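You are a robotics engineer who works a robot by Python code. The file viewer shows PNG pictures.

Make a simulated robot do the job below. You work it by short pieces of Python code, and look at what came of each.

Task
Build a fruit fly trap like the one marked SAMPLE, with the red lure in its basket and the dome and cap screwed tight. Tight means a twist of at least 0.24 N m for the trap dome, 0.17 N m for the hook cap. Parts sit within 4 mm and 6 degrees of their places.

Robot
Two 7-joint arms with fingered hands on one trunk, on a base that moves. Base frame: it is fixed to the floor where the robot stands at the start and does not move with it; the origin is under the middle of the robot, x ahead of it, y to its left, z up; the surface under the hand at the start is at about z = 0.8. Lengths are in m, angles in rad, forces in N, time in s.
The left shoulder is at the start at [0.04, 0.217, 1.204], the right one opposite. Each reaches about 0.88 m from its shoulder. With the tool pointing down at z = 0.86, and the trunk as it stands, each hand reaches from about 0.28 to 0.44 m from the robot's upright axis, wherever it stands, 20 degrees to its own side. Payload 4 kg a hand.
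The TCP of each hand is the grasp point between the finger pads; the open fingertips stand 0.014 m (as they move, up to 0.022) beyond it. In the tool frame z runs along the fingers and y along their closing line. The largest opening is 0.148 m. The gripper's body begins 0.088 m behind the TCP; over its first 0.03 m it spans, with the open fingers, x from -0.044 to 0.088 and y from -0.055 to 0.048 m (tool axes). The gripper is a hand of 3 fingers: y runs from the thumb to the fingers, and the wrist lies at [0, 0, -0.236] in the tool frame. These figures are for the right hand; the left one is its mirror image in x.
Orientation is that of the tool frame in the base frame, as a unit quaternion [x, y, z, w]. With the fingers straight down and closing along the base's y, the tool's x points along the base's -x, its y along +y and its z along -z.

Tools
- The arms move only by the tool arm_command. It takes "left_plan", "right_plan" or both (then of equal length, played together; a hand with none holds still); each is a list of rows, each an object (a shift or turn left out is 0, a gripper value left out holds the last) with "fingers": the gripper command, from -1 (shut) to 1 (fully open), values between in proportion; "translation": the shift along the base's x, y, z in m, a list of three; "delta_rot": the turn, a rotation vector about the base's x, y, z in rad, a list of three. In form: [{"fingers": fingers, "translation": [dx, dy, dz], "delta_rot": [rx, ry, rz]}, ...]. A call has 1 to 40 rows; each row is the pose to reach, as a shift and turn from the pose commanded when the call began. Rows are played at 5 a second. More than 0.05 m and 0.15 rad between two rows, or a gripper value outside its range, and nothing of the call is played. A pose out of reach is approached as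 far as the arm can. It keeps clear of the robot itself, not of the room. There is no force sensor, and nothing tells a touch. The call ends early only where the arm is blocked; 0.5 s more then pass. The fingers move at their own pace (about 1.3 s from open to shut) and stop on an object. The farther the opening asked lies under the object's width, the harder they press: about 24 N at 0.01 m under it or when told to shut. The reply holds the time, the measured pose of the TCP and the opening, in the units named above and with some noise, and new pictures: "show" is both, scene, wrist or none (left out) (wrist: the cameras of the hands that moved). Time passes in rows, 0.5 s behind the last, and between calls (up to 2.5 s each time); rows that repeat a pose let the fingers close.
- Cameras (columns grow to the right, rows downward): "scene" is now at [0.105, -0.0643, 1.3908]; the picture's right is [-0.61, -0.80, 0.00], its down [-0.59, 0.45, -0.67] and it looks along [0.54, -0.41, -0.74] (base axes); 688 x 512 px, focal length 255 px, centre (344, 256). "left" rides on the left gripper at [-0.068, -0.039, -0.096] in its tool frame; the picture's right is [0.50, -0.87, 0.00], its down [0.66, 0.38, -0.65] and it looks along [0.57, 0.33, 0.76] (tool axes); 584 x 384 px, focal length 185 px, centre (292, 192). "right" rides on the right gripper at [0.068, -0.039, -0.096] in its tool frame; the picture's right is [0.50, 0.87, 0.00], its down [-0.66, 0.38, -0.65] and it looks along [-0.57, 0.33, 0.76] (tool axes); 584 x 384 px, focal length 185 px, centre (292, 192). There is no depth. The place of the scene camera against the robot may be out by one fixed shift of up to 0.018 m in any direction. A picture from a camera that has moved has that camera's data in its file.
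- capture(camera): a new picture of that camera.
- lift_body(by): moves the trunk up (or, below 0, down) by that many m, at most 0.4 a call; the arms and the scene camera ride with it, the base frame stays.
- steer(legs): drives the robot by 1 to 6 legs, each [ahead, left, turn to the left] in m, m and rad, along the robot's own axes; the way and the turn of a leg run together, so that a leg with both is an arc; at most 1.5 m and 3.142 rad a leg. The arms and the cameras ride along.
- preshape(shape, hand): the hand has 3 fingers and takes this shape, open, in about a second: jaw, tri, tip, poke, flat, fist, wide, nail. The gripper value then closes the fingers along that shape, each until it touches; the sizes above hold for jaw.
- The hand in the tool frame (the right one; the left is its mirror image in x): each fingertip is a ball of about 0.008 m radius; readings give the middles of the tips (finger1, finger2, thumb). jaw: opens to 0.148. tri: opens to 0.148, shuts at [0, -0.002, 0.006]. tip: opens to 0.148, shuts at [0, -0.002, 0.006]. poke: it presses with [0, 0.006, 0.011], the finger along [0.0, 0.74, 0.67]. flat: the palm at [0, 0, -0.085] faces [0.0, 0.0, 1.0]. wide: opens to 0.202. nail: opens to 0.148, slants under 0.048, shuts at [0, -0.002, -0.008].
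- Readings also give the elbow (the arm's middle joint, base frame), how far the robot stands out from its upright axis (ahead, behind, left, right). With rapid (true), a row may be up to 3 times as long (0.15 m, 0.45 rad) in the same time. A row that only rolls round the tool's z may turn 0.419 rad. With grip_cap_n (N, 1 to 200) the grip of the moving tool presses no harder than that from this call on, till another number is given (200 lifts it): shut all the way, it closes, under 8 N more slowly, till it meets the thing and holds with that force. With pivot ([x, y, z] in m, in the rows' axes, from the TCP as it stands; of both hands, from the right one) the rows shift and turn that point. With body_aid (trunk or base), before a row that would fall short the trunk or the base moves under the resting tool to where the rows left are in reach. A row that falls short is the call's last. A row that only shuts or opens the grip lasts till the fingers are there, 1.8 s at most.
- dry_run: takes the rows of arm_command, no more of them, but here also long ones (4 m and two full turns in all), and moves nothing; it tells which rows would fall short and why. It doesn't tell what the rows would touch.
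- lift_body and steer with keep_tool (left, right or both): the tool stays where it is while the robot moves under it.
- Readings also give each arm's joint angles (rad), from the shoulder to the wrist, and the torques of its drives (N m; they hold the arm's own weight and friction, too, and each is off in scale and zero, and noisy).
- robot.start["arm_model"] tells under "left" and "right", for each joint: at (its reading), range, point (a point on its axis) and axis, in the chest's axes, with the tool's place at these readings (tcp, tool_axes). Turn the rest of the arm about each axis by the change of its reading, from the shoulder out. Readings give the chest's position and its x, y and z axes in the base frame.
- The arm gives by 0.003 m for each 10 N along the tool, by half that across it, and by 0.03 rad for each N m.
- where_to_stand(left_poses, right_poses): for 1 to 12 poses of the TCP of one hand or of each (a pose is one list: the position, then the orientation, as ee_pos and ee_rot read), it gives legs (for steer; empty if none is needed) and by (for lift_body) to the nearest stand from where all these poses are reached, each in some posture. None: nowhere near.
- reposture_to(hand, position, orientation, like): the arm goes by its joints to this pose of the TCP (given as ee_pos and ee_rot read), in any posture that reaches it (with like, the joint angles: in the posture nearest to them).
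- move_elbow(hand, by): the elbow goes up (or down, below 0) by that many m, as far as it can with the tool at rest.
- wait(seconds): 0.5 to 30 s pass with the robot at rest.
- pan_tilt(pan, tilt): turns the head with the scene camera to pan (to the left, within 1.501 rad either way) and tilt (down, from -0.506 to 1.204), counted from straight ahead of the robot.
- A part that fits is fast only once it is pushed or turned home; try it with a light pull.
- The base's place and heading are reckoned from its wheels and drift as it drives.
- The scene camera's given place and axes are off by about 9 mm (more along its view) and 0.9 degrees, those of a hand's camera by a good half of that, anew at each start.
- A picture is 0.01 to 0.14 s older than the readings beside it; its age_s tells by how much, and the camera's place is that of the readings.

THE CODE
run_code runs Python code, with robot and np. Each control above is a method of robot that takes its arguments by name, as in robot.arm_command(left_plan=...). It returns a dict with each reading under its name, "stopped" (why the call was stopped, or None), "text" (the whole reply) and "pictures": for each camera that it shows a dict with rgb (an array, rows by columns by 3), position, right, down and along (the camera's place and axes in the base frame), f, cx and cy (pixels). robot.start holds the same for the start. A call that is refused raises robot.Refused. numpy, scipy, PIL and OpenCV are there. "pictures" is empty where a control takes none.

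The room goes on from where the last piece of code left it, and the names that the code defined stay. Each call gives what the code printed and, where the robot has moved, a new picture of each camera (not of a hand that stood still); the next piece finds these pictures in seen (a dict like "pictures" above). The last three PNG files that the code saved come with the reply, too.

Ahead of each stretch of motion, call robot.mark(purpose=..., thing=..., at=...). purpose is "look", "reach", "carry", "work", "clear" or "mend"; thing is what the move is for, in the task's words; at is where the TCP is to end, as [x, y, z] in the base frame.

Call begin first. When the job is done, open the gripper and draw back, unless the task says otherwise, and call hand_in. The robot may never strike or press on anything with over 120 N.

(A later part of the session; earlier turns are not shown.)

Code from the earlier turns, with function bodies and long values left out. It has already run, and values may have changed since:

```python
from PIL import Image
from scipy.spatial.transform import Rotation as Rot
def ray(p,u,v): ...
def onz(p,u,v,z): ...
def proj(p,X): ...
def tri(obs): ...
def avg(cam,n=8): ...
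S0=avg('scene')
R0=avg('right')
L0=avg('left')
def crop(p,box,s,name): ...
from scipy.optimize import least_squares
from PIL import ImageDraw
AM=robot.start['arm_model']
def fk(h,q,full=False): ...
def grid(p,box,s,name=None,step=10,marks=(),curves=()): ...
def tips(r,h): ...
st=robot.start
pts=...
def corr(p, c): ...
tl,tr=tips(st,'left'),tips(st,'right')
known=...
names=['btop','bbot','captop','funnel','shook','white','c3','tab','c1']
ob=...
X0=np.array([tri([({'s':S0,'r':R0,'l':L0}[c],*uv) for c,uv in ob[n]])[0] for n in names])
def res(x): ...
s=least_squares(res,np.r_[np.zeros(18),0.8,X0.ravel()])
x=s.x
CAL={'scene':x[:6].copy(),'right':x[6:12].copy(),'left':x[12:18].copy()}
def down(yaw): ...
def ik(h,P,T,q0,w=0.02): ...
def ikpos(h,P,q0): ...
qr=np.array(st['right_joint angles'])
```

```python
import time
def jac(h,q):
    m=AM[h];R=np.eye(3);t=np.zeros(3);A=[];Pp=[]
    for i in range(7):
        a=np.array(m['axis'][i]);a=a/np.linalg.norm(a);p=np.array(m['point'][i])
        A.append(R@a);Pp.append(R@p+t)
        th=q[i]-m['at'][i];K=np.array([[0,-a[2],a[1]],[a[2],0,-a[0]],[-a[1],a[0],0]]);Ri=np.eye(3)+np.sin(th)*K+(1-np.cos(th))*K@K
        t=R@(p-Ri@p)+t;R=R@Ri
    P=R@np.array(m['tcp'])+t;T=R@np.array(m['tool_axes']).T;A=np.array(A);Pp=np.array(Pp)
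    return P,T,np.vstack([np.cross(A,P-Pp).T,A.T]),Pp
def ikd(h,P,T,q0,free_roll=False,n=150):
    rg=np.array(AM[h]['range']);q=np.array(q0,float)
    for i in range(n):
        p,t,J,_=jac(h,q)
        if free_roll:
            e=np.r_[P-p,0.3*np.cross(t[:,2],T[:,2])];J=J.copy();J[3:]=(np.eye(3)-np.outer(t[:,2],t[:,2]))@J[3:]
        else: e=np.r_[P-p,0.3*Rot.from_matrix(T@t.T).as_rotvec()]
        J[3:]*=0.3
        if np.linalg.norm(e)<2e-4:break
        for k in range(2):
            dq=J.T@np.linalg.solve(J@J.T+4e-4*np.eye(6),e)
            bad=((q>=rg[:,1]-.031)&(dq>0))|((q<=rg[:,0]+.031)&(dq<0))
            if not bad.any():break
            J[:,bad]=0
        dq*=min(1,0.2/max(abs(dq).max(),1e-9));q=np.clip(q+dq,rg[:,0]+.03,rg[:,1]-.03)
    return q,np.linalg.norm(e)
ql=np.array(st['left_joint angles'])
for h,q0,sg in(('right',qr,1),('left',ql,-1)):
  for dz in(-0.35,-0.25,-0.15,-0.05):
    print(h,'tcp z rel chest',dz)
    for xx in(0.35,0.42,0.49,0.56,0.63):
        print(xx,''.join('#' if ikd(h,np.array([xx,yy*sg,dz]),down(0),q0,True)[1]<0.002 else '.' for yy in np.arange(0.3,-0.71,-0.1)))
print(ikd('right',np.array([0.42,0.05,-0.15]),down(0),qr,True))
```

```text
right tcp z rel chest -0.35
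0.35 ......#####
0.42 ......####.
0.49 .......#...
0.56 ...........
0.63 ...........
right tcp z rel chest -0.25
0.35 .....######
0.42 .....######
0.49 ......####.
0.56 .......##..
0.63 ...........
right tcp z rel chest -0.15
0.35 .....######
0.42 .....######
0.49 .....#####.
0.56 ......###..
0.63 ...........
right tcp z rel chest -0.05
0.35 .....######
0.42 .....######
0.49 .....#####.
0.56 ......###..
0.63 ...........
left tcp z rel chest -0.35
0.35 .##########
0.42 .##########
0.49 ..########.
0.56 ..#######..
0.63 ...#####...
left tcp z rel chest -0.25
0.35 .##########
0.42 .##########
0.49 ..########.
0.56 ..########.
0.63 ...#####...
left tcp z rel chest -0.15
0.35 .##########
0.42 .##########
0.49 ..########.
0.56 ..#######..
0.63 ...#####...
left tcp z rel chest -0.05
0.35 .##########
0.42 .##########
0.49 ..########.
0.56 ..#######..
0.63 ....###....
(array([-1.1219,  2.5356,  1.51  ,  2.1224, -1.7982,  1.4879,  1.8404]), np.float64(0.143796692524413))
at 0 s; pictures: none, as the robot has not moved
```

```python
TH=np.linspace(0,2*np.pi,361)[:-1]
def circ(x,y,z,r,n=1): t=TH[::n];return np.c_[x+r*np.cos(t),y+r*np.sin(t),np.full(len(t),z)]
def cdist(p,x,y,z,r,uv):
    c=proj(p,circ(x,y,z,r));uv=np.array(uv,float)
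    a=c;b=np.roll(c,-1,0);d=b-a
    w=uv[:,None]-a[None];t=np.clip((w*d).sum(-1)/(d*d).sum(-1),0,1);e=w-t[...,None]*d
    n=np.linalg.norm(e,axis=-1);i=n.argmin(1);k=np.arange(len(uv))
    return n[k,i]*np.sign(d[i,0]*e[k,i,1]-d[i,1]*e[k,i,0])
def px(l,o,s): return np.array(l,float)/s+o
Sc,Rc,Lc=corr(S0,CAL['scene']),corr(R0,CAL['right']),corr(L0,CAL['left'])
rimS=px([(490,546),(560,526),(640,526),(700,560),(735,620),(730,680),(690,740),(630,785),(570,808),(520,820),(347,730)],(170,200),9)
botS=px([(800,740),(785,800),(740,865),(680,908),(600,935),(530,940),(460,925),(410,880)],(170,200),9)
rimL=px([(125,0),(165,90),(230,180),(310,238),(420,265),(500,235),(570,150),(605,60),(612,0)],(150,0),5)
rimR=px([(880,490),(900,455),(950,428),(1010,420),(1070,432),(1098,465),(1080,510),(1030,535),(960,543),(905,527)],(200,160),6)
botR=px([(860,415),(890,365),(940,335),(990,330),(1050,350),(1080,385)],(200,160),6)
f=lambda v:np.r_[cdist(Sc,v[0],v[1],v[2],v[3],rimS),cdist(Lc,v[0],v[1],v[2],v[3],rimL),cdist(Rc,v[0],v[1],v[2],v[3],rimR),cdist(Sc,v[0],v[1],0.799,v[4],botS),cdist(Rc,v[0],v[1],0.799,v[4],botR)]
s=least_squares(f,[0.61,-0.089,0.86,0.052,0.058]);print('base',s.x,np.round(s.fun,1))
dbS=px([(552,800),(570,860),(620,905),(690,938),(760,945),(830,925),(872,880)],(365,130),9)
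dbR=px([(850,0),(900,80),(935,170),(950,260),(930,340),(880,390),(800,412)],(0,0),6)
dnS=px([(748,580),(770,556),(810,550),(850,568),(862,592)],(365,130),9)
dnR=px([(55,0),(90,75),(160,155),(240,213),(310,232)],(0,0),6)
f=lambda v:np.r_[cdist(Sc,v[0],v[1],.799,v[2],dbS),cdist(Rc,v[0],v[1],.799,v[2],dbR),cdist(Sc,v[0],v[1],v[3],v[4],dnS),cdist(Rc,v[0],v[1],v[3],v[4],dnR)]
s=least_squares(f,[0.42,-0.78,0.058,0.92,0.02]);print('dome',s.x,np.round(s.fun,1))
for n,uv,z in(('redtop',(394.8,186),0.867),('bluetop',(383.6,189),0.867),('c2',(495.5,227.5),0.799)):print(n,onz(Sc,*uv,z))
p0=np.array(st['right_ee_pos'])
def dr(l,h='right'):
    p0=np.array(st[h+'_ee_pos'])
    r=robot.dry_run(**{h+'_plan':[dict(translation=list(np.array(p)-p0),delta_rot=[0,0,a]) for p,a in l]});print(r['text'],'\n')
dr([((0.155,-0.62,1.0),0),((0.155,-0.62,0.91),0),((0.155,-0.62,1.05),0),((0.42,-0.3,1.05),0),((0.52,0,1.05),0),((0.52,0,0.96),0)])
```

```text
base [ 0.612  -0.0862  0.8595  0.0567  0.0589] [ 0.2  0.5  0.9  0.4  0.5  0.8  0.6  0.2 -0.4 -0.5 -1.1 -1.   0.   0.9
  0.6  0.6 -0.2 -0.9 -0.1 -0.2  0.2  0.6  0.5 -0.2 -0.7 -0.8  0.5  0.3
 -0.2 -0.7  1.3  0.6  0.3 -0.1 -0.6 -0.7 -0.1  0.6 -0.9 -1.7 -0.7 -0.8
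 -0.8  2.4]
dome [ 0.4257 -0.7934  0.0644  0.9177  0.0203] [-0.5 -0.2  0.2  0.8  0.7  0.1 -0.2 -1.3 -0.3  0.2  0.8  0.3 -0.4  0.4
  0.1 -0.6  0.1  0.  -0.1  0.4  0.  -0.4 -0.2  0. ]
redtop [ 0.6325 -0.7369  0.867 ]
bluetop [ 0.644  -0.6896  0.867 ]
c2 [ 0.2947 -0.9148  0.799 ]
right hand would fall short: row 5, 6 (row 5: the arm would meet the other arm; short by 0.197 m and 0.0 rad; the last pose is in reach with the trunk moved by 0.1 m; with body_aid the robot looks for a place from which the rows are in reach)
right fingertips at the last pose, as now bent (base frame): [[0.447, 0.042, 0.956], [0.589, 0.042, 0.956], [0.518, -0.081, 0.956]]
at 0 s; pictures: scene
```

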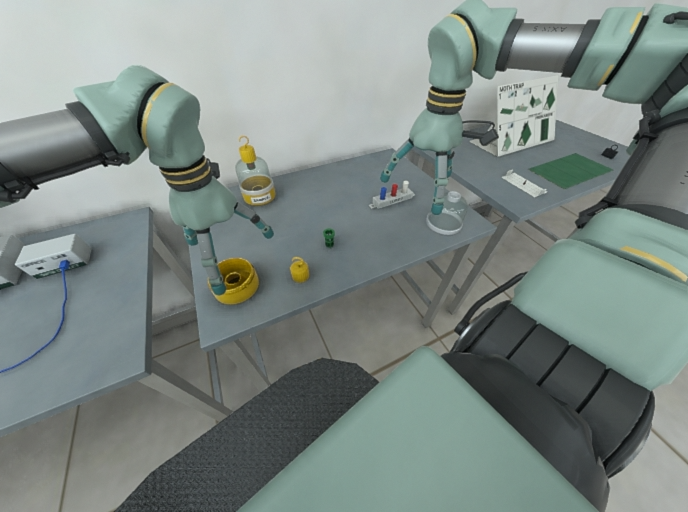

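```python
def dr2(l,lp=(0.45,0.33,1.05),la=2.2):
    p0=np.array(st['right_ee_pos']);pl=np.array(st['left_ee_pos'])
    r=robot.dry_run(right_plan=[dict(translation=list(np.array(p)-p0),delta_rot=[0,0,a]) for p,a in l],left_plan=[dict(translation=list(np.array(lp)-pl),delta_rot=[0,0,la])]*len(l));print(r['text'],'\n');return r
r=dr2([((0.155,-0.62,1.0),0),((0.155,-0.62,0.91),0),((0.155,-0.62,1.05),0),((0.42,-0.3,1.05),0),((0.52,0,1.05),0),((0.52,0,0.96),0)])
print(r.keys())
r=dr2([((0.37,-0.64,1.0),0),((0.37,-0.64,0.86),0),((0.37,-0.64,1.05),0),((0.45,-0.3,1.05),0),((0.52,0,1.05),0),((0.52,0,0.96),0)])
r=dr2([((0.42,-0.3,1.0),0),((0.42,-0.3,0.83),0),((0.42,-0.14,0.83),0),((0.42,-0.14,1.05),0),((0.52,0,1.05),0),((0.52,0,0.96),0)])
qm=np.array([1.83,-0.03,-1.63,1.37,-1.92,1.89,-0.79])
ch=np.array(st['chest position'])
for P in[(0.52,0,0.96),(0.155,-0.62,0.91),(0.37,-0.64,0.86),(0.415,-0.294,0.85),(0.4,-0.144,0.83)]:
    q,e=ikd('right',np.array(P)-ch,down(0),qm);print(P,q,round(e,4),jac('right',q)[3][3]+ch)
```

```text
every row is in reach
left fingertips at the last pose, as now bent (base frame): [[0.374, 0.365, 1.045], [0.457, 0.25, 1.045], [0.515, 0.38, 1.045]]
right fingertips at the last pose, as now bent (base frame): [[0.447, 0.042, 0.956], [0.589, 0.042, 0.956], [0.518, -0.081, 0.956]] 

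dict_keys(['stopped', 'text', 'every row is in reach', 'left fingertips at the last pose, as now bent (base frame)', 'right fingertips at the last pose, as now bent (base frame)', 'pictures'])
right hand would fall short: row 5, 6 (row 5: joint 1, 2 at its end (1 is at the shoulder); short by 0.16 m and 0.0 rad; the last pose is in reach with the trunk moved by 0.1 m; with body_aid the robot looks for a place from which the rows are in reach)
left fingertips at the last pose, as now bent (base frame): [[0.374, 0.365, 1.045], [0.457, 0.25, 1.045], [0.515, 0.38, 1.045]]
right fingertips at the last pose, as now bent (base frame): [[0.447, 0.042, 0.956], [0.589, 0.042, 0.956], [0.518, -0.081, 0.956]] 

right hand would fall short: row 3, 4, 5, 6 (row 3: joint 1, 2 at its end (1 is at the shoulder); short by 0.138 m and 0.0 rad; the last pose is in reach with the trunk moved by 0.1 m; with body_aid the robot looks for a place from which the rows are in reach)
left fingertips at the last pose, as now bent (base frame): [[0.374, 0.365, 1.045], [0.457, 0.25, 1.045], [0.515, 0.38, 1.045]]
right fingertips at the last pose, as now bent (base frame): [[0.447, 0.042, 0.956], [0.589, 0.042, 0.956], [0.518, -0.081, 0.956]] 

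(0.52, 0, 0.96) [ 2.2035 -0.0752 -2.4404  1.9001 -1.6094  0.4733 -2.972 ] 0.1408 [ 0.3455 -0.1688  1.4019]
(0.155, -0.62, 0.91) [ 1.5131  1.0293 -2.5356  2.4833 -2.8323  1.6731 -2.972 ] 0.3436 [ 0.2413 -0.5203  1.1701]
(0.37, -0.64, 0.86) [ 1.2994  0.9018 -2.5356  0.0649 -2.8323 -1.8165 -1.91  ] 0.0917 [ 0.2649 -0.4922  1.1184]
(0.415, -0.294, 0.85) [ 1.8223  0.6449 -2.5356  2.2948 -2.5408  1.0909 -2.972 ] 0.1067 [ 0.3387 -0.4218  1.2578]
(0.4, -0.144, 0.83) [ 1.8524  0.3046 -2.5356  2.1503 -2.1821  0.8299 -2.972 ] 0.0295 [ 0.3863 -0.3091  1.281 ]
at 0 s; pictures: scene
```

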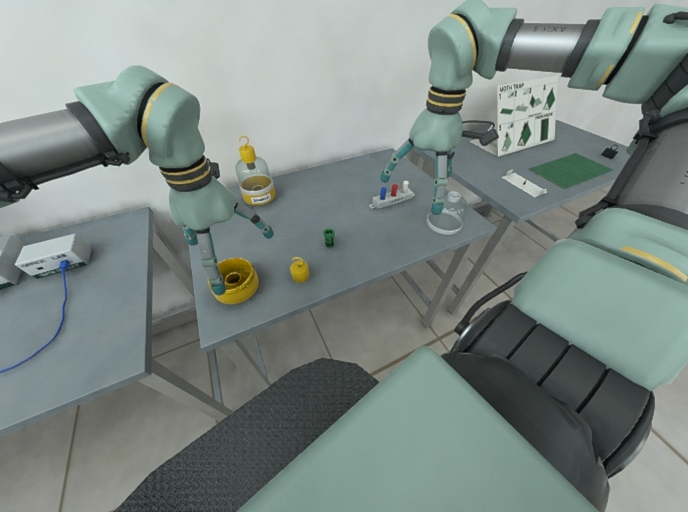

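```python
rng=np.random.default_rng(0)
rg=np.array(AM['right']['range'])
def yaw_of(T): 
    M=T@np.diag([-1.,1,-1]);return np.arctan2(M[1,0],M[0,0])
for P in[(0.52,0,0.96),(0.155,-0.62,0.91)]:
    sols=[]
    for i in range(60):
        q0=rng.uniform(rg[:,0],rg[:,1]);q0[6]=0
        q,e=ikd('right',np.array(P)-ch,down(0),q0,True,80)
        if e<0.001:
            q[6]=0;p,T,J,pp=jac('right',q);sols.append((pp[3][2]+ch[2],q,yaw_of(T)))
    print(P)
    for z,q,y in sorted(sols,key=lambda s:s[0]):print(round(z,2),np.round(q,2),'yaw at q7=0',round(y,2))
```

```text
(0.52, 0, 0.96)
1.08 [ 1.17  0.06 -0.94  1.44  2.31 -2.83  0.  ] yaw at q7=0 0.81
1.08 [ 1.18  0.07 -0.96  1.44  2.28 -2.79  0.  ] yaw at q7=0 0.78
1.09 [ 1.19  0.08 -0.97  1.44  2.27 -2.75  0.  ] yaw at q7=0 0.75
1.12 [ 1.29  0.13 -1.16  1.44 -2.83  2.42  0.  ] yaw at q7=0 1.84
1.14 [ 1.38  0.16 -1.3   1.44 -2.58  2.22  0.  ] yaw at q7=0 2.01
1.16 [ 1.44  0.18 -1.39  1.44 -2.44  2.11  0.  ] yaw at q7=0 2.09
1.18 [ 1.5   0.19 -1.5   1.44  2.15 -1.98  0.  ] yaw at q7=0 0.33
1.21 [ 1.6   0.19 -1.65  1.44 -2.1   1.82  0.  ] yaw at q7=0 2.25
1.22 [ 1.62  0.18 -1.68  1.44 -2.06  1.78  0.  ] yaw at q7=0 2.27
1.22 [ 1.62  0.18 -1.69  1.44 -2.05  1.77  0.  ] yaw at q7=0 2.27
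1.22 [ 1.63  0.18 -1.7   1.44 -2.03  1.75  0.  ] yaw at q7=0 2.28
1.23 [ 1.63  0.18 -1.71  1.44 -2.03  1.75  0.  ] yaw at q7=0 2.28
1.24 [ 1.68  0.17 -1.79  1.44  2.22 -1.67  0.  ] yaw at q7=0 0.17
1.33 [ 1.98  0.02 -2.3   1.44 -1.28  1.16  0.  ] yaw at q7=0 2.33
1.33 [ 1.98  0.02 -2.31  1.44  2.5  -1.16  0.  ] yaw at q7=0 -0.19
1.34 [ 1.99  0.02 -2.31  1.44  2.51 -1.15  0.  ] yaw at q7=0 -0.19
1.35 [ 2.02 -0.02 -2.38  1.44 -1.16  1.09  0.  ] yaw at q7=0 2.3
1.35 [ 2.04 -0.05 -2.43  1.44  2.62 -1.05  0.  ] yaw at q7=0 -0.31
1.35 [ 2.05 -0.05 -2.44  1.44  2.63 -1.05  0.  ] yaw at q7=0 -0.31
1.36 [ 2.07 -0.07 -2.48  1.44 -1.01  1.02  0.  ] yaw at q7=0 2.24
1.36 [ 2.09 -0.11 -2.54  1.44 -0.91  0.97  0.  ] yaw at q7=0 2.2
(0.155, -0.62, 0.91)
1.03 [-0.64  0.88  1.13  1.92  2.4  -2.83  0.  ] yaw at q7=0 -0.62
1.03 [0.96 0.47 1.52 1.92 0.74 2.83 0.  ] yaw at q7=0 -1.97
1.03 [0.96 0.47 1.52 1.92 0.74 2.83 0.  ] yaw at q7=0 -1.97
1.03 [ 0.96  0.47  1.52  1.92  0.13 -2.83  0.  ] yaw at q7=0 -2.57
1.03 [0.96 0.47 1.52 1.92 0.74 2.83 0.  ] yaw at q7=0 -1.97
1.03 [0.96 0.47 1.52 1.92 0.74 2.83 0.  ] yaw at q7=0 -1.97
1.03 [0.97 0.47 1.52 1.92 0.76 2.8  0.  ] yaw at q7=0 -1.94
1.04 [ 1.01  0.47  1.54  1.92 -0.07 -2.66  0.  ] yaw at q7=0 -2.76
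1.06 [-0.79  0.92  1.15  1.92  2.21 -2.51  0.  ] yaw at q7=0 -0.84
1.07 [ 1.13  0.47  1.59  1.92 -0.35 -2.39  0.  ] yaw at q7=0 -3.01
1.08 [ 2.23  2.19 -1.97  1.92  2.14 -2.33  0.  ] yaw at q7=0 -0.94
1.08 [ 1.16  0.47  1.6   1.92 -0.42 -2.33  0.  ] yaw at q7=0 -3.07
1.1 [-0.99  0.97  1.18  1.92 -2.62  2.22  0.  ] yaw at q7=0 0.57
1.1 [-1.02  0.98  1.19  1.92 -2.59  2.19  0.  ] yaw at q7=0 0.59
1.1 [ 2.11  2.16 -1.95  1.92 -2.58  2.18  0.  ] yaw at q7=0 0.6
1.11 [ 1.26  0.48  1.65  1.92 -0.59 -2.15  0.  ] yaw at q7=0 3.07
1.11 [-1.09  0.99  1.21  1.92 -2.52  2.11  0.  ] yaw at q7=0 0.65
1.12 [1.29 0.48 1.66 1.92 1.07 2.1  0.  ] yaw at q7=0 -1.54
1.12 [ 1.29  0.48  1.66  1.92 -0.64 -2.1   0.  ] yaw at q7=0 3.03
1.12 [-1.11  1.    1.21  1.92  2.07 -2.08  0.  ] yaw at q7=0 -1.05
1.12 [-1.12  1.    1.22  1.92 -2.49  2.08  0.  ] yaw at q7=0 0.67
1.12 [-1.12  1.    1.22  1.92  2.06 -2.08  0.  ] yaw at q7=0 -1.06
1.12 [-1.12  1.    1.22  1.92  2.06 -2.08  0.  ] yaw at q7=0 -1.06
1.12 [ 2.    2.14 -1.92  1.92 -2.47  2.05  0.  ] yaw at q7=0 0.69
1.13 [ 1.95  2.13 -1.91  1.92  2.05 -2.01  0.  ] yaw at q7=0 -1.09
1.14 [ 1.36  0.48  1.69  1.92 -0.74 -1.98  0.  ] yaw at q7=0 2.95
1.16 [ 1.81  2.1  -1.86  1.92 -2.3   1.86  0.  ] yaw at q7=0 0.82
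1.18 [ 1.67  2.08 -1.81  1.92 -2.2   1.74  0.  ] yaw at q7=0 0.88
1.19 [ 1.64  2.08 -1.8   1.92  2.01 -1.72  0.  ] yaw at q7=0 -1.2
1.19 [ 1.6   2.08 -1.79  1.92  2.   -1.68  0.  ] yaw at q7=0 -1.21
1.21 [ 1.53  2.07 -1.76  1.92  2.   -1.62  0.  ] yaw at q7=0 -1.23
1.21 [1.61 0.52 1.79 1.92 1.14 1.6  0.  ] yaw at q7=0 -1.35
1.24 [1.7  0.54 1.82 1.92 1.15 1.46 0.  ] yaw at q7=0 -1.29
1.24 [ 1.72  0.54  1.83  1.92 -1.17 -1.43  0.  ] yaw at q7=0 2.68
1.31 [ 1.98  0.61  1.91  1.92 -1.44 -1.08  0.  ] yaw at q7=0 2.59
1.32 [-1.12  2.52 -1.22  1.92  1.1   1.03  0.  ] yaw at q7=0 -1.11
1.32 [-1.12  2.52 -1.22  1.92 -1.49 -1.03  0.  ] yaw at q7=0 2.58
1.32 [2.03 0.63 1.93 1.92 1.1  1.01 0.  ] yaw at q7=0 -1.1
1.33 [ 0.6   2.07 -1.37  1.92 -1.58  0.94  0.  ] yaw at q7=0 1.12
1.34 [ 2.15  0.66  1.96  1.92 -1.64 -0.86  0.  ] yaw at q7=0 2.58
1.38 [ 0.08  2.15 -1.2   1.92  2.32 -0.56  0.  ] yaw at q7=0 -1.87
1.38 [ 0.08  2.15 -1.2   1.92 -1.11  0.56  0.  ] yaw at q7=0 0.98
1.39 [-0.05  2.18 -1.17  1.92  2.48 -0.47  0.  ] yaw at q7=0 -2.05
1.39 [-0.61  2.35 -1.13  1.92  0.64  0.46  0.  ] yaw at q7=0 -0.51
1.4 [ 2.58  0.81  2.01  1.92 -2.4  -0.42  0.  ] yaw at q7=0 2.95
1.4 [-0.51  2.32 -1.13  1.92  0.41  0.39  0.  ] yaw at q7=0 -0.28
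1.4 [ 2.94  0.92  2.    1.92  2.79 -0.38  0.  ] yaw at q7=0 -2.36
1.4 [-0.25  2.24 -1.14  1.92 -0.4   0.36  0.  ] yaw at q7=0 0.46
1.4 [-0.42  2.29 -1.13  1.92 -2.83 -0.36  0.  ] yaw at q7=0 -2.98
at 0 s; pictures: none, as the robot has not moved
```

```python
robot.mark(purpose="reach",thing="trap dome",at=[0.426,-0.793,0.914])
r=robot.steer(legs=[[0.077,-0.231,0.265]])
print(r['text']);last=r
```

```text
time: 2.4
left_ee_pos: [0.5913, -0.1799, 1.0618]
left_ee_rot: [-0.135, 0.991, 0.002, -0.001]
left_gripper_width: 0.1479
left_shape: jaw
left_fingertips: [[-0.0707, 0.0408, 0.0063], [0.0706, 0.0408, 0.0058], [0.0002, -0.082, 0.006]]
left_joint angles: [1.829, -0.033, -1.628, 1.363, -1.915, 1.895, -0.791]
left_joint torques: [20.72, 2.75, 5.22, -2.19, -0.12, -0.16, 0.33]
left_elbow: [0.4401, 0.0589, 1.2953]
right_ee_pos: [0.5881, -0.5982, 1.1039]
right_ee_rot: [-0.134, 0.991, 0.002, -0.002]
right_gripper_width: 0.1477
right_shape: jaw
right_fingertips: [[0.0714, 0.041, 0.0059], [-0.0714, 0.0408, 0.0061], [-0.0003, -0.0818, 0.0062]]
right_joint angles: [-0.101, 1.963, 0.166, 1.826, -1.763, 1.847, 1.286]
right_joint torques: [5.99, 20.82, 5.92, 1.28, -0.08, -0.06, -0.13]
right_elbow: [0.3333, -0.7256, 1.3451]
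trunk travel left (down, up): [-0.375, 0.131]
robot x, y, heading: [0.1061, -0.2124, 0.272]
stands out: [0.571, 0.276, 0.276, 0.63]
chest position: [0.1125, -0.2166, 1.2043]
chest axes: [[0.9638, 0.2666, -0.0044], [-0.2666, 0.9638, 0.0037], [0.0052, -0.0024, 1.0]]
head pan, tilt: [-0.653, 0.827]
at 2 s; pictures: scene, right, left
```

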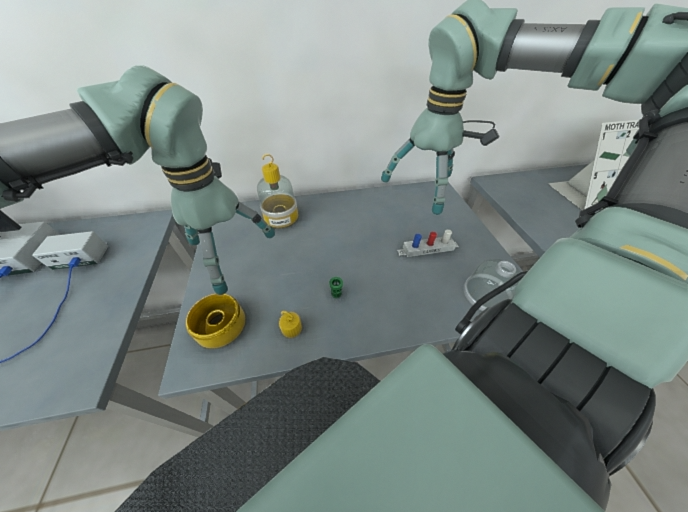

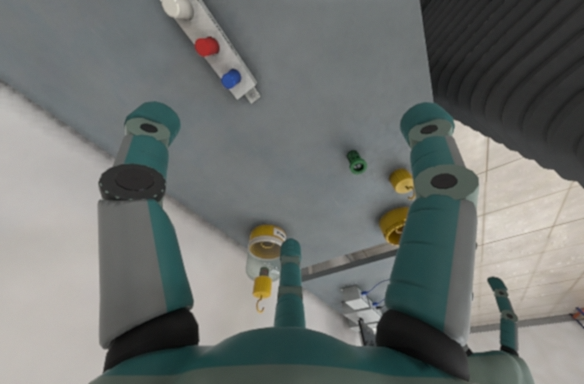

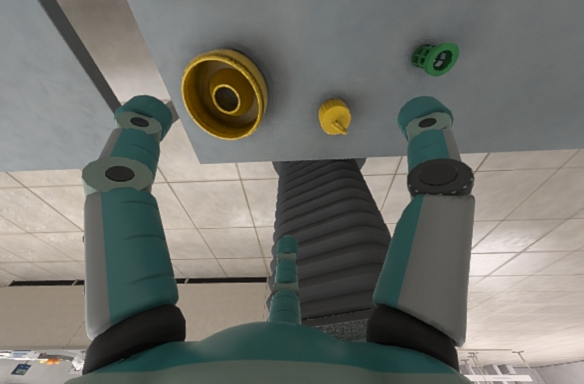

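```python
V={'S0':('scene',0,S0),'R0':('right',0,R0),'L0':('left',0,L0)}
def keep(tag,cams=('scene','right','left')):
    for c in cams:
        V[c[0].upper()+str(tag)]=(c,1,robot.capture(camera=c)['pictures'][c])
keep(1)
def G(v,box,s,name=None,**k): return grid(V[v][2],box,s,name,**k)
G('L1',(170,35,370,150),7,'a.png')
G('S1',(175,265,355,360),8,'b.png')
G('R1',(150,0,280,115),9,'c.png')
```

```text
at 2 s; pictures: a.png, b.png, c.png
```

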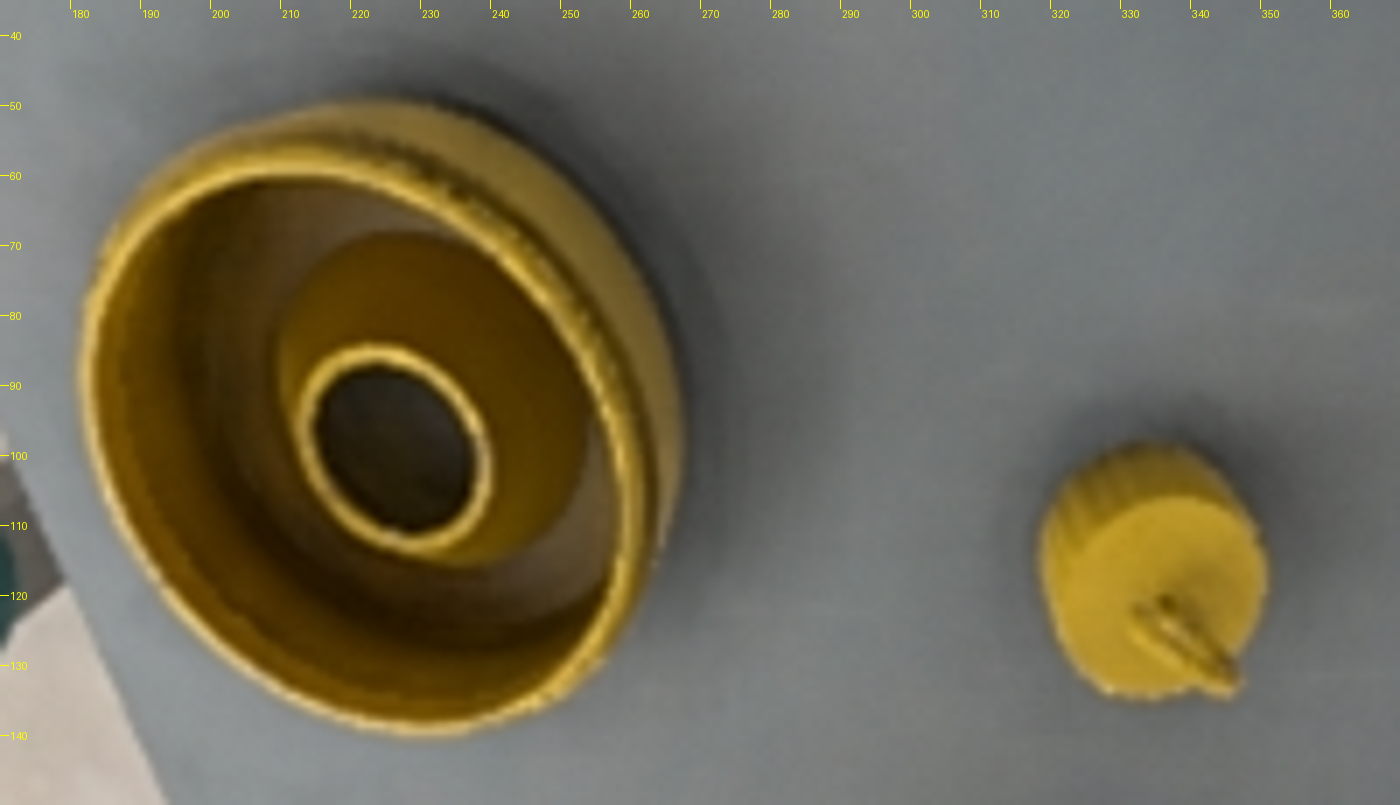

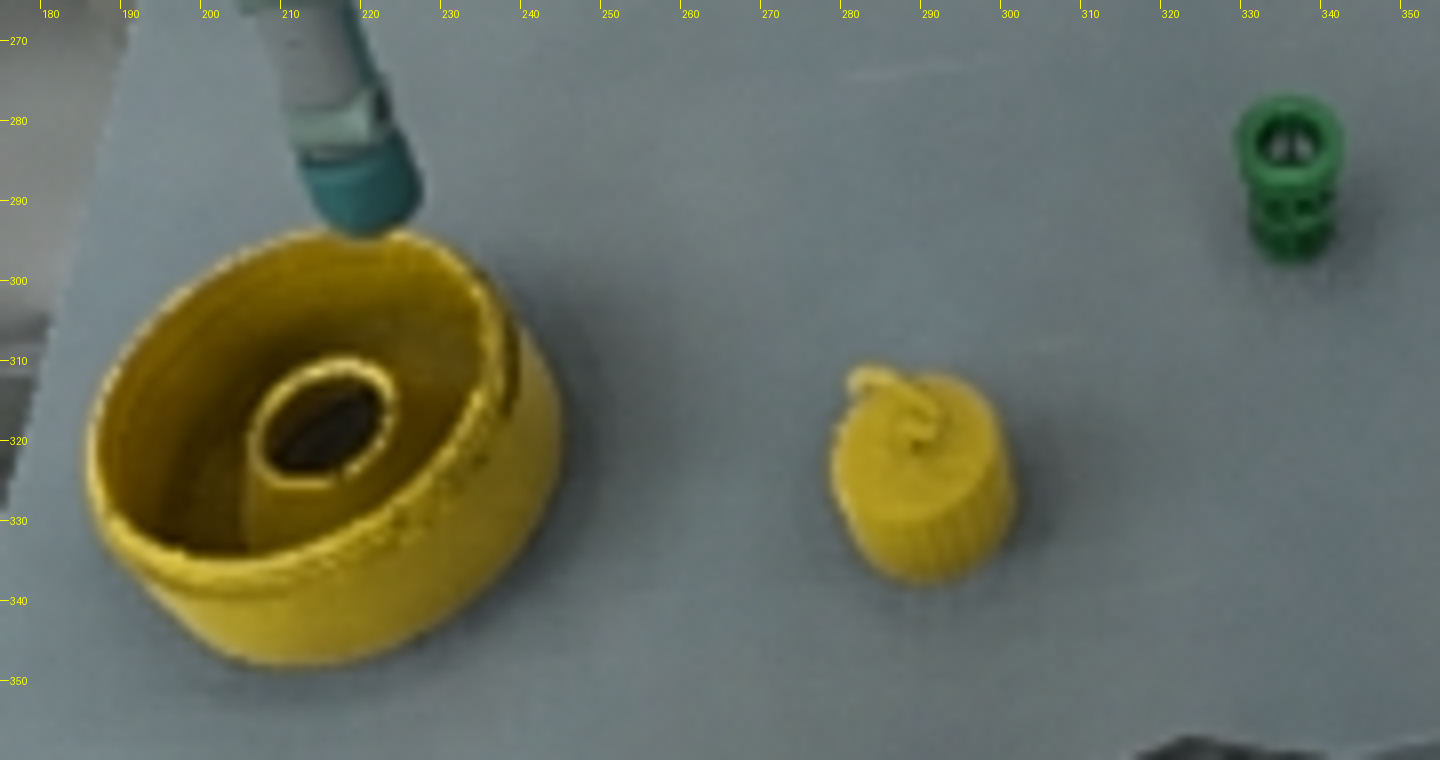

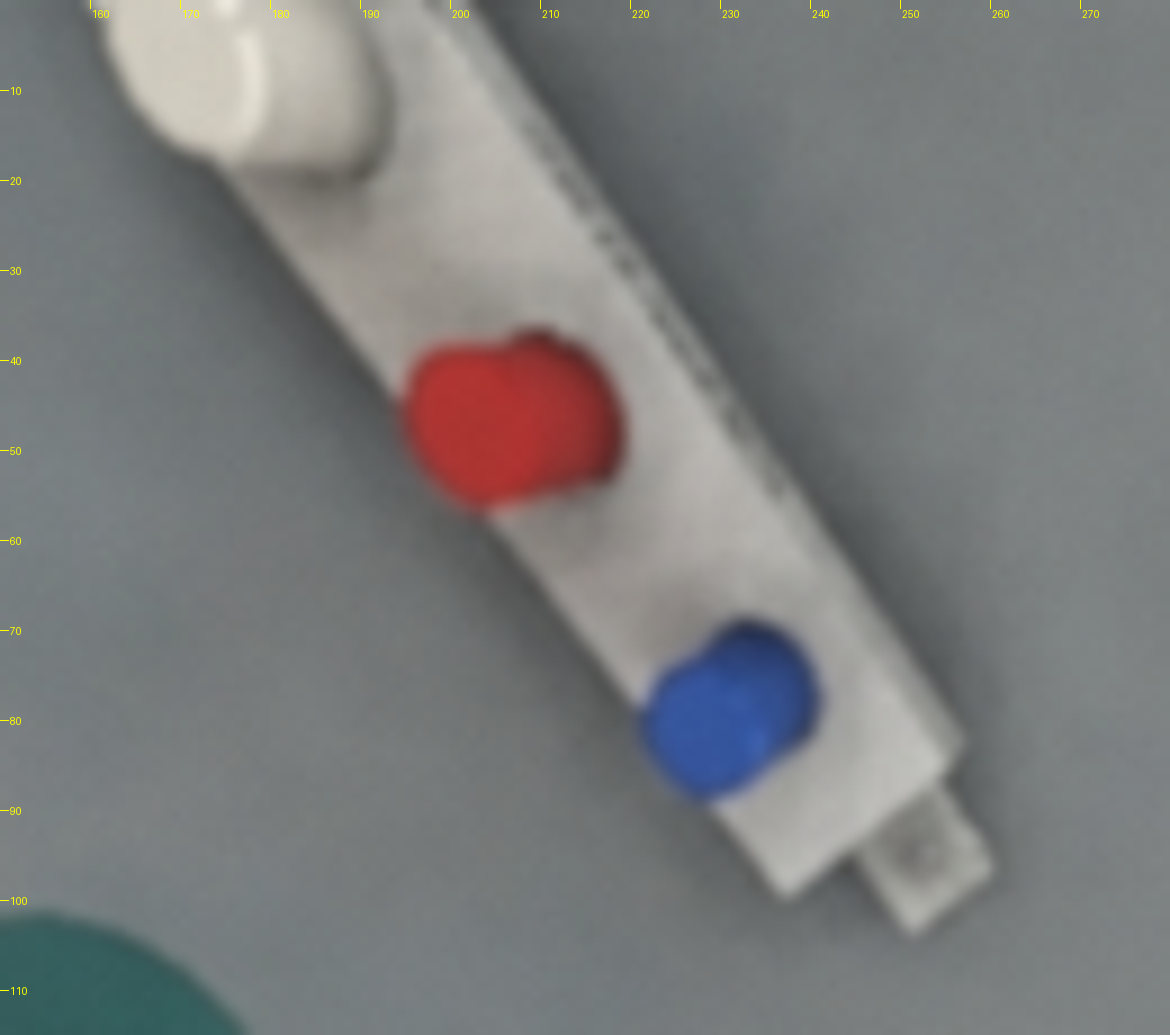

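```python
def side(ims,name):
    W=sum(i.width for i in ims);H=max(i.height for i in ims);o=Image.new('RGB',(W,H));x=0
    for i in ims:o.paste(i,(x,0));x+=i.width
    o.save(name)
side([G('L1',(405,30,470,85),12),G('R1',(335,140,420,205),10)],'a.png')
G('S1',(390,220,530,315),10,'b.png')
side([G('S1',(245,145,310,235),10),G('R1',(235,215,300,320),9)],'c.png')
```

```text
at 2 s; pictures: a.png, b.png, c.png
```

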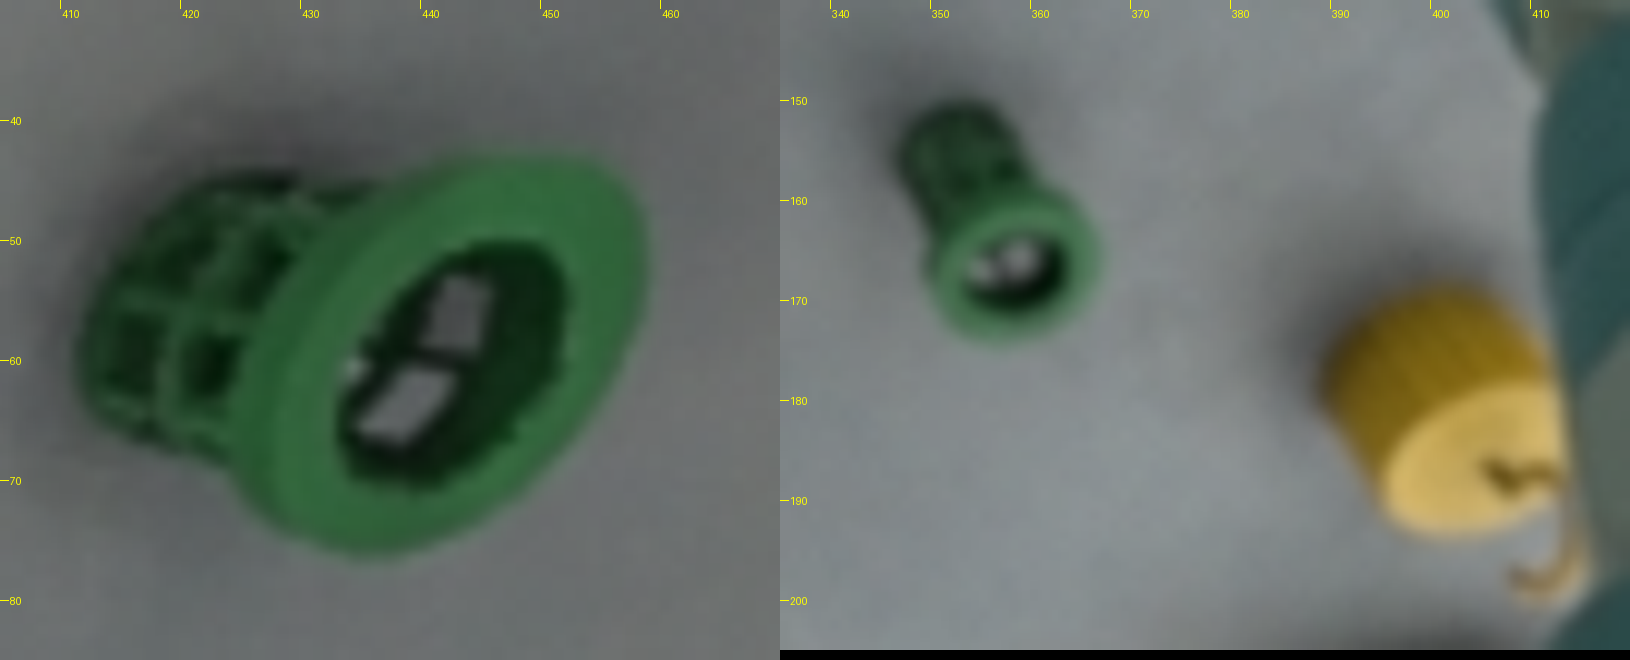

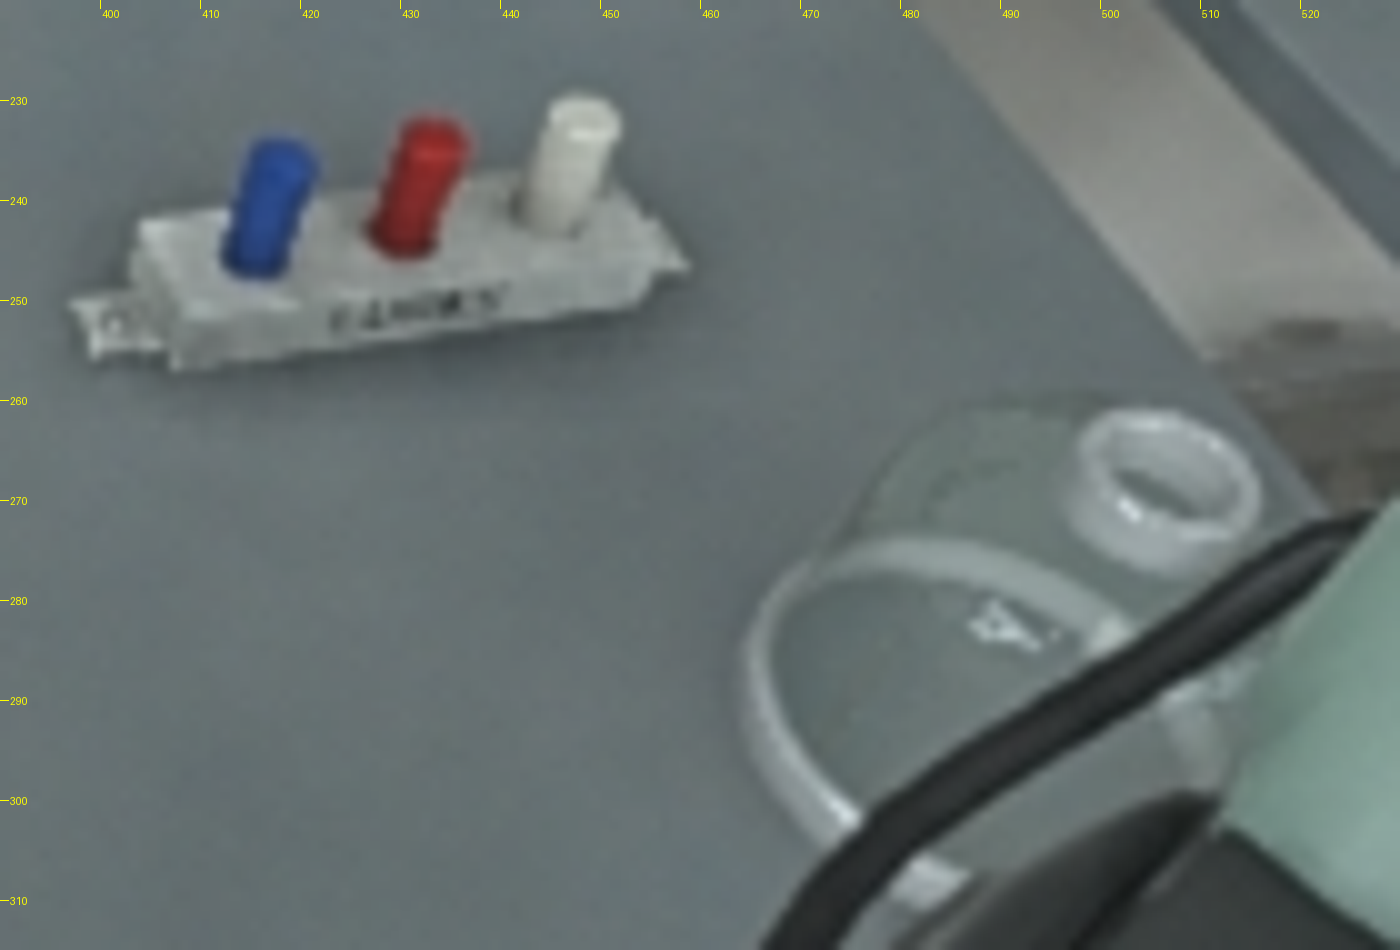

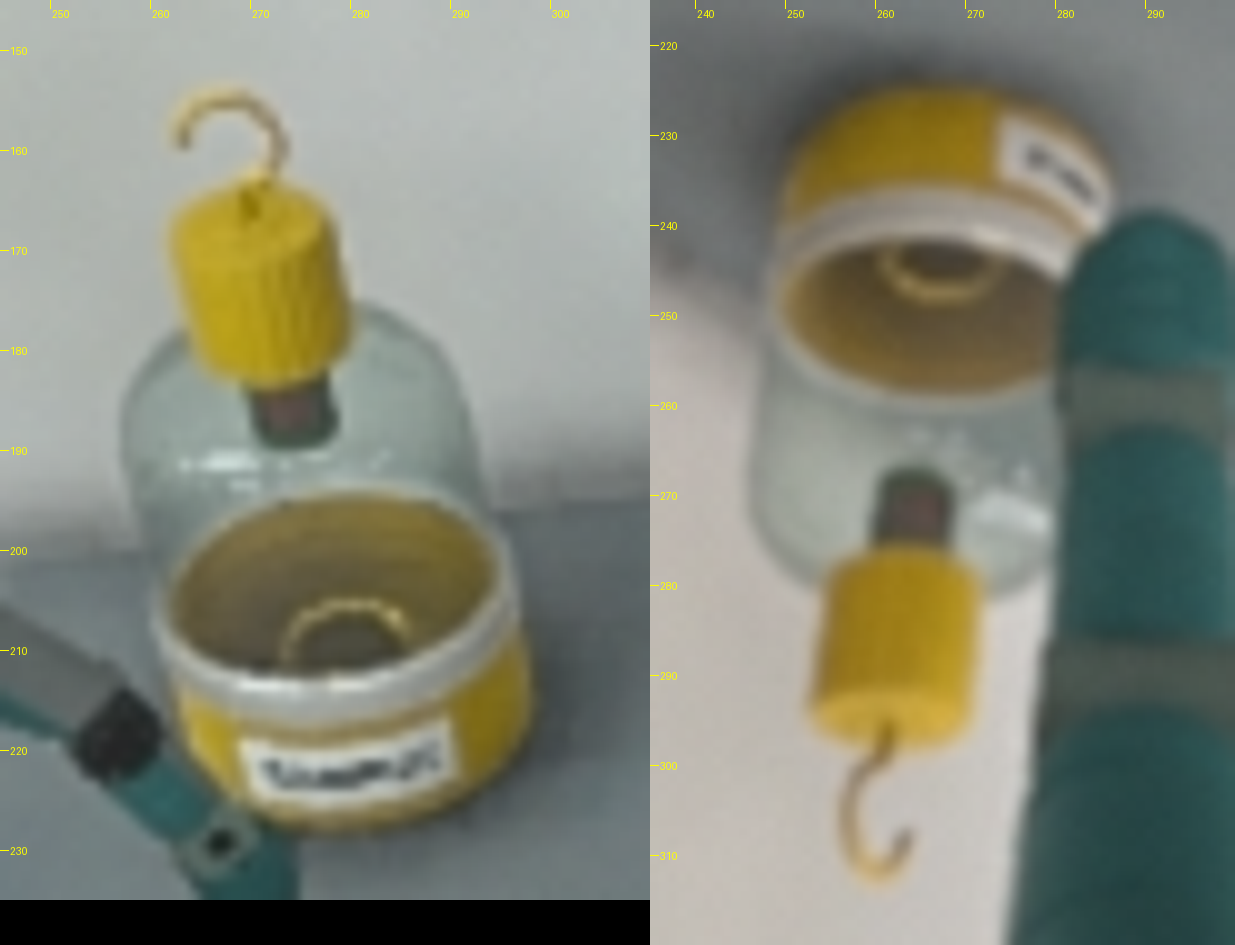

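```python
PAR={};PRI={};OBS=[]
def par(n,v,sig=None,mu=None):
    v=np.atleast_1d(np.array(v,float));PAR[n]=v
    if sig is not None:PRI[n]=(np.array(v if mu is None else mu,float)*np.ones_like(v),np.array(sig,float)*np.ones_like(v))
par('scene',CAL['scene'],[.01,.01,.01,.01,.01,.015],0);par('right',CAL['right'],[.006]*3+[.0035]*3,0);par('left',CAL['left'],[.006]*3+[.0035]*3,0)
par('drift',[0,0,0],[.005,.005,.008]);par('zt',0.799,0.01,0.8)
def cam(v,P=None):
    P=P or PAR;c,stand,p=V[v];q=corr(p,P[c])
    if 'n'+v in P:q=corr(q,P['n'+v])
    if stand==0:
        d=P['drift'];R=Rot.from_rotvec([0,0,d[2]]).as_matrix()
        q['position']=R@q['position']+[d[0],d[1],0]
        for k in('right','down','along'):q[k]=R@q[k]
    return q
def opt(v,fn,uv,s=0.5):OBS.append(('p',v,fn,np.array(uv,float),s))
def oci(v,fn,uv,s=0.5):OBS.append(('c',v,fn,np.array(uv,float),s))
def solve(show=True,only=None):
    for v in set(o[1] for o in OBS):
        if 'n'+v not in PAR:par('n'+v,np.zeros(6),[.001]*3+[.0004]*3)
    ks=[k for k in PAR if only is None or k in only];ix=np.cumsum([0]+[len(PAR[k]) for k in ks])
    def un(x):
        P=dict(PAR);P.update({k:x[ix[i]:ix[i+1]] for i,k in enumerate(ks)});return P
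    cache={}
    def parts(P):
        out=[];C={}
        for j,(t,v,fn,uv,s) in enumerate(OBS):
            g=np.array(fn(P),float);key=(j,g.tobytes(),P[V[v][0]].tobytes(),P['n'+v].tobytes(),P['drift'].tobytes())
            if key not in cache:
                if v not in C:C[v]=cam(v,P)
                cache[key]=((proj(C[v],g)-uv).ravel() if t=='p' else cdist(C[v],*g,uv))/s
            out.append(cache[key])
        return out
    def f(x):
        P=un(x);return np.concatenate(parts(P)+[(P[k]-PRI[k][0])/PRI[k][1] for k in PRI])
    s=least_squares(f,np.concatenate([PAR[k] for k in ks]),x_scale=0.001,max_nfev=25)
    PAR.update(un(s.x));sd=np.sqrt(np.diag(np.linalg.pinv(s.jac.T@s.jac)))
    if show:
        for i,k in enumerate(ks):
            if not(k[0]=='n' and k[1:] in V):print(k,PAR[k],'+-',sd[ix[i]:ix[i+1]])
        print('cost',s.cost,len(s.fun))
        print('bad',[(j,o[1],np.round(r*o[4],1)) for j,(o,r) in enumerate(zip(OBS,parts(PAR))) if np.sqrt(np.mean(r**2))>1.6])
par('base',[.612,-.086]);par('rim',[.06,.0567]);par('fun',[.042,.018]);par('baser',.06)
par('dome',[.4257,-.7934]);par('domer',.063);par('neck',[.118,.0203])
par('cap',[.534,-.255]);par('capd',[.045,.024]);par('bas',[.587,-.397]);par('basd',[.053,.018,.011])
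par('red',[.6325,-.737,.867]);par('blue',[.644,-.69,.867]);par('white',[.625,-.789,.867]);par('tab',[.654,-.652,.802]);par('shook',[.972,-.334,1.004]);par('c1',[.496,.051]);par('c3',[.952,-1.06])
Z=lambda P:P['zt'][0]
rim=lambda P:(*P['base'],Z(P)+P['rim'][0],P['rim'][1]);fun=lambda P:(*P['base'],Z(P)+P['fun'][0],P['fun'][1]);bot=lambda P:(*P['base'],Z(P),P['baser'][0])
dbot=lambda P:(*P['dome'],Z(P),P['domer'][0]);neck=lambda P:(*P['dome'],Z(P)+P['neck'][0],P['neck'][1])
capt=lambda P:(*P['cap'],Z(P)+P['capd'][0],P['capd'][1]);capb=lambda P:(*P['cap'],Z(P),P['capd'][1])
bast=lambda P:(*P['bas'],Z(P)+P['basd'][0],P['basd'][1]);basi=lambda P:(*P['bas'],Z(P)+P['basd'][0],P['basd'][2])
N=lambda n:(lambda P:P[n])
ON=lambda n:(lambda P:(*P[n],Z(P)))
oci('S0',rim,rimS,.7);oci('L0',rim,rimL,.7);oci('R0',rim,rimR,.7);oci('S0',bot,botS,.8);oci('R0',bot,botR[:5],.8)
oci('S0',dbot,dbS,.7);oci('R0',dbot,dbR,.7);oci('S0',neck,dnS,.7);oci('R0',neck,dnR,.7)
opt('S0',lambda P:bast(P)[:3],(329.2,233.3));opt('R0',lambda P:bast(P)[:3],(282.7,198.0))
opt('S0',lambda P:capt(P)[:3],(299.3,266));opt('R0',lambda P:capt(P)[:3],(338,203.3))
opt('S0',lambda P:fun(P)[:3],(233,278.3));opt('R0',lambda P:fun(P)[:3],(362.8,235.8))
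opt('S0',N('shook'),(246.2,147.5));opt('R0',N('shook'),(241.7,312.5));opt('S0',N('white'),(406,182.4));opt('R0',N('white'),(94.5,141.3))
opt('S0',ON('c3'),(392.6,148.3));opt('R0',ON('c3'),(7.5,180));opt('S0',N('tab'),(372.5,205.8));opt('R0',N('tab'),(182.2,164.2))
opt('S0',ON('c1'),(201,347.5));opt('L0',ON('c1'),(220.5,122));opt('S0',N('red'),(394.8,186));opt('S0',N('blue'),(383.6,189))
# stand 1
oci('L1',rim,px([(88,380),(105,275),(165,205),(280,167),(390,180),(490,240),(575,345),(625,470),(625,590),(570,680),(430,730),(310,705),(200,625),(120,500)],(170,35),7))
oci('L1',fun,px([(303,425),(325,372),(380,353),(440,380),(482,445),(472,515),(410,544),(340,505)],(170,35),7))
oci('L1',bot,px([(410,100),(490,122),(570,185),(640,275),(678,370)],(170,35),7),.7)
oci('L1',capt,px([(1110,694),(1160,698),(1250,630),(1268,575),(1240,512),(1180,497),(1120,515),(1078,565)],(170,35),7))
oci('L1',capb,px([(1050,505),(1090,462),(1145,441),(1200,452)],(170,35),7),.7)
oci('L1',bast,px([(450,160),(540,152),(615,180),(650,260),(625,380),(550,475),(460,540),(370,562),(295,525),(268,440),(290,335),(360,230)],(405,30),12))
oci('L1',basi,px([(450,255),(520,240),(568,290),(560,370),(500,455),(410,492),(345,465),(345,390),(390,310)],(405,30),12))
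oci('S1',rim,px([(92,460),(115,375),(180,295),(260,245),(430,240),(485,300),(490,370),(440,470),(360,535),(240,570),(150,555),(105,515)],(175,265),8))
oci('S1',fun,px([(255,440),(280,390),(340,363),(390,385),(385,435),(350,470),(290,481)],(175,265),8))
oci('S1',bot,px([(563,430),(545,510),(490,590),(410,645),(310,668),(230,655)],(175,265),8),.7)
oci('S1',capt,px([(832,465),(850,505),(900,520),(960,500),(997,450),(985,400),(940,374)],(175,265),8));oci('S1',capb,px([(1015,510),(990,560),(930,585),(880,572)],(175,265),8),.7)
opt('S1',lambda P:bast(P)[:3],px((1289,142),(175,265),8),.3);opt('S1',lambda P:capt(P)[:3],px((917,446),(175,265),8));opt('L1',lambda P:capt(P)[:3],px((1166,600),(170,35),7))
opt('R1',lambda P:bast(P)[:3],px((1014-780,268),(335,140),10),.3);opt('R1',lambda P:capt(P)[:3],px((1490-780,468),(335,140),10))
opt('R1',N('red'),px((473,427),(150,0),9));opt('R1',N('blue'),px((703,730),(150,0),9));opt('R1',N('white'),px((187,62),(150,0),9),.8);opt('R1',N('tab'),px((921,853),(150,0),9))
opt('S1',N('red'),px((436,141),(390,220),10));opt('S1',N('blue'),px((283,160),(390,220),10));opt('S1',N('white'),px((585,118),(390,220),10));opt('S1',N('tab'),px((117,323),(390,220),10))
oci('S1',neck,px([(1078,455),(1100,420),(1150,408),(1210,425),(1250,460),(1261,500)],(390,220),10));oci('S1',dbot,px([(745,680),(752,740),(790,810),(830,850),(910,905)],(390,220),10),.7)
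opt('S1',N('shook'),px((250,218),(245,145),10));opt('R1',N('shook'),px((888-650,722),(235,215),9))
t1=np.r_[tips(last,'left'),tips(last,'right')]
for X,(_,uv) in zip(t1,known):opt('S1',(lambda X:lambda P:X)(X),uv,1.5)
t=time.time();solve();print(time.time()-t)
```

```text
scene [-0.0128  0.0116  0.0024  0.0117 -0.005  -0.0201] +- [0.0031 0.004  0.003  0.0027 0.0021 0.0025]
right [ 0.0051 -0.0005 -0.0047  0.0013 -0.0016  0.0002] +- [0.0035 0.0034 0.0033 0.0026 0.0019 0.0018]
left [-0.0109 -0.0025 -0.0011  0.0064 -0.0022  0.0001] +- [0.0046 0.004  0.004  0.0019 0.0025 0.0016]
drift [-0.      0.0034  0.0043] +- [0.0012 0.0016 0.0017]
zt [0.7999] +- [0.0033]
base [ 0.6089 -0.0826] +- [0.0023 0.0019]
rim [0.06   0.0563] +- [0.0012 0.0004]
fun [0.0385 0.0201] +- [0.0013 0.0003]
baser [0.0608] +- [0.0006]
dome [ 0.426  -0.7867] +- [0.0023 0.0037]
domer [0.0636] +- [0.001]
neck [0.1185 0.0207] +- [0.0016 0.0006]
cap [ 0.5324 -0.2484] +- [0.002  0.0014]
capd [0.0416 0.0248] +- [0.0012 0.0003]
bas [ 0.5838 -0.3915] +- [0.002  0.0014]
basd [0.0546 0.0189 0.0115] +- [0.0014 0.0002 0.0002]
red [ 0.6343 -0.7326  0.8659] +- [0.0026 0.0031 0.0037]
blue [ 0.6441 -0.6837  0.8668] +- [0.0026 0.0027 0.0035]
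white [ 0.6246 -0.781   0.8679] +- [0.0028 0.0035 0.0036]
tab [ 0.6516 -0.6437  0.8027] +- [0.0027 0.0026 0.0037]
shook [ 0.9714 -0.3252  1.0007] +- [0.0044 0.002  0.0028]
c1 [0.4924 0.0556] +- [0.0025 0.0028]
c3 [ 0.9487 -1.0477] +- [0.0067 0.0065]
cost 75.74078529083317 310
bad [(4, 'R0', array([-2. , -2. , -0.8, -0.9, -0.9]))]
1.3516216278076172
at 2 s; pictures: none, as the robot has not moved
```

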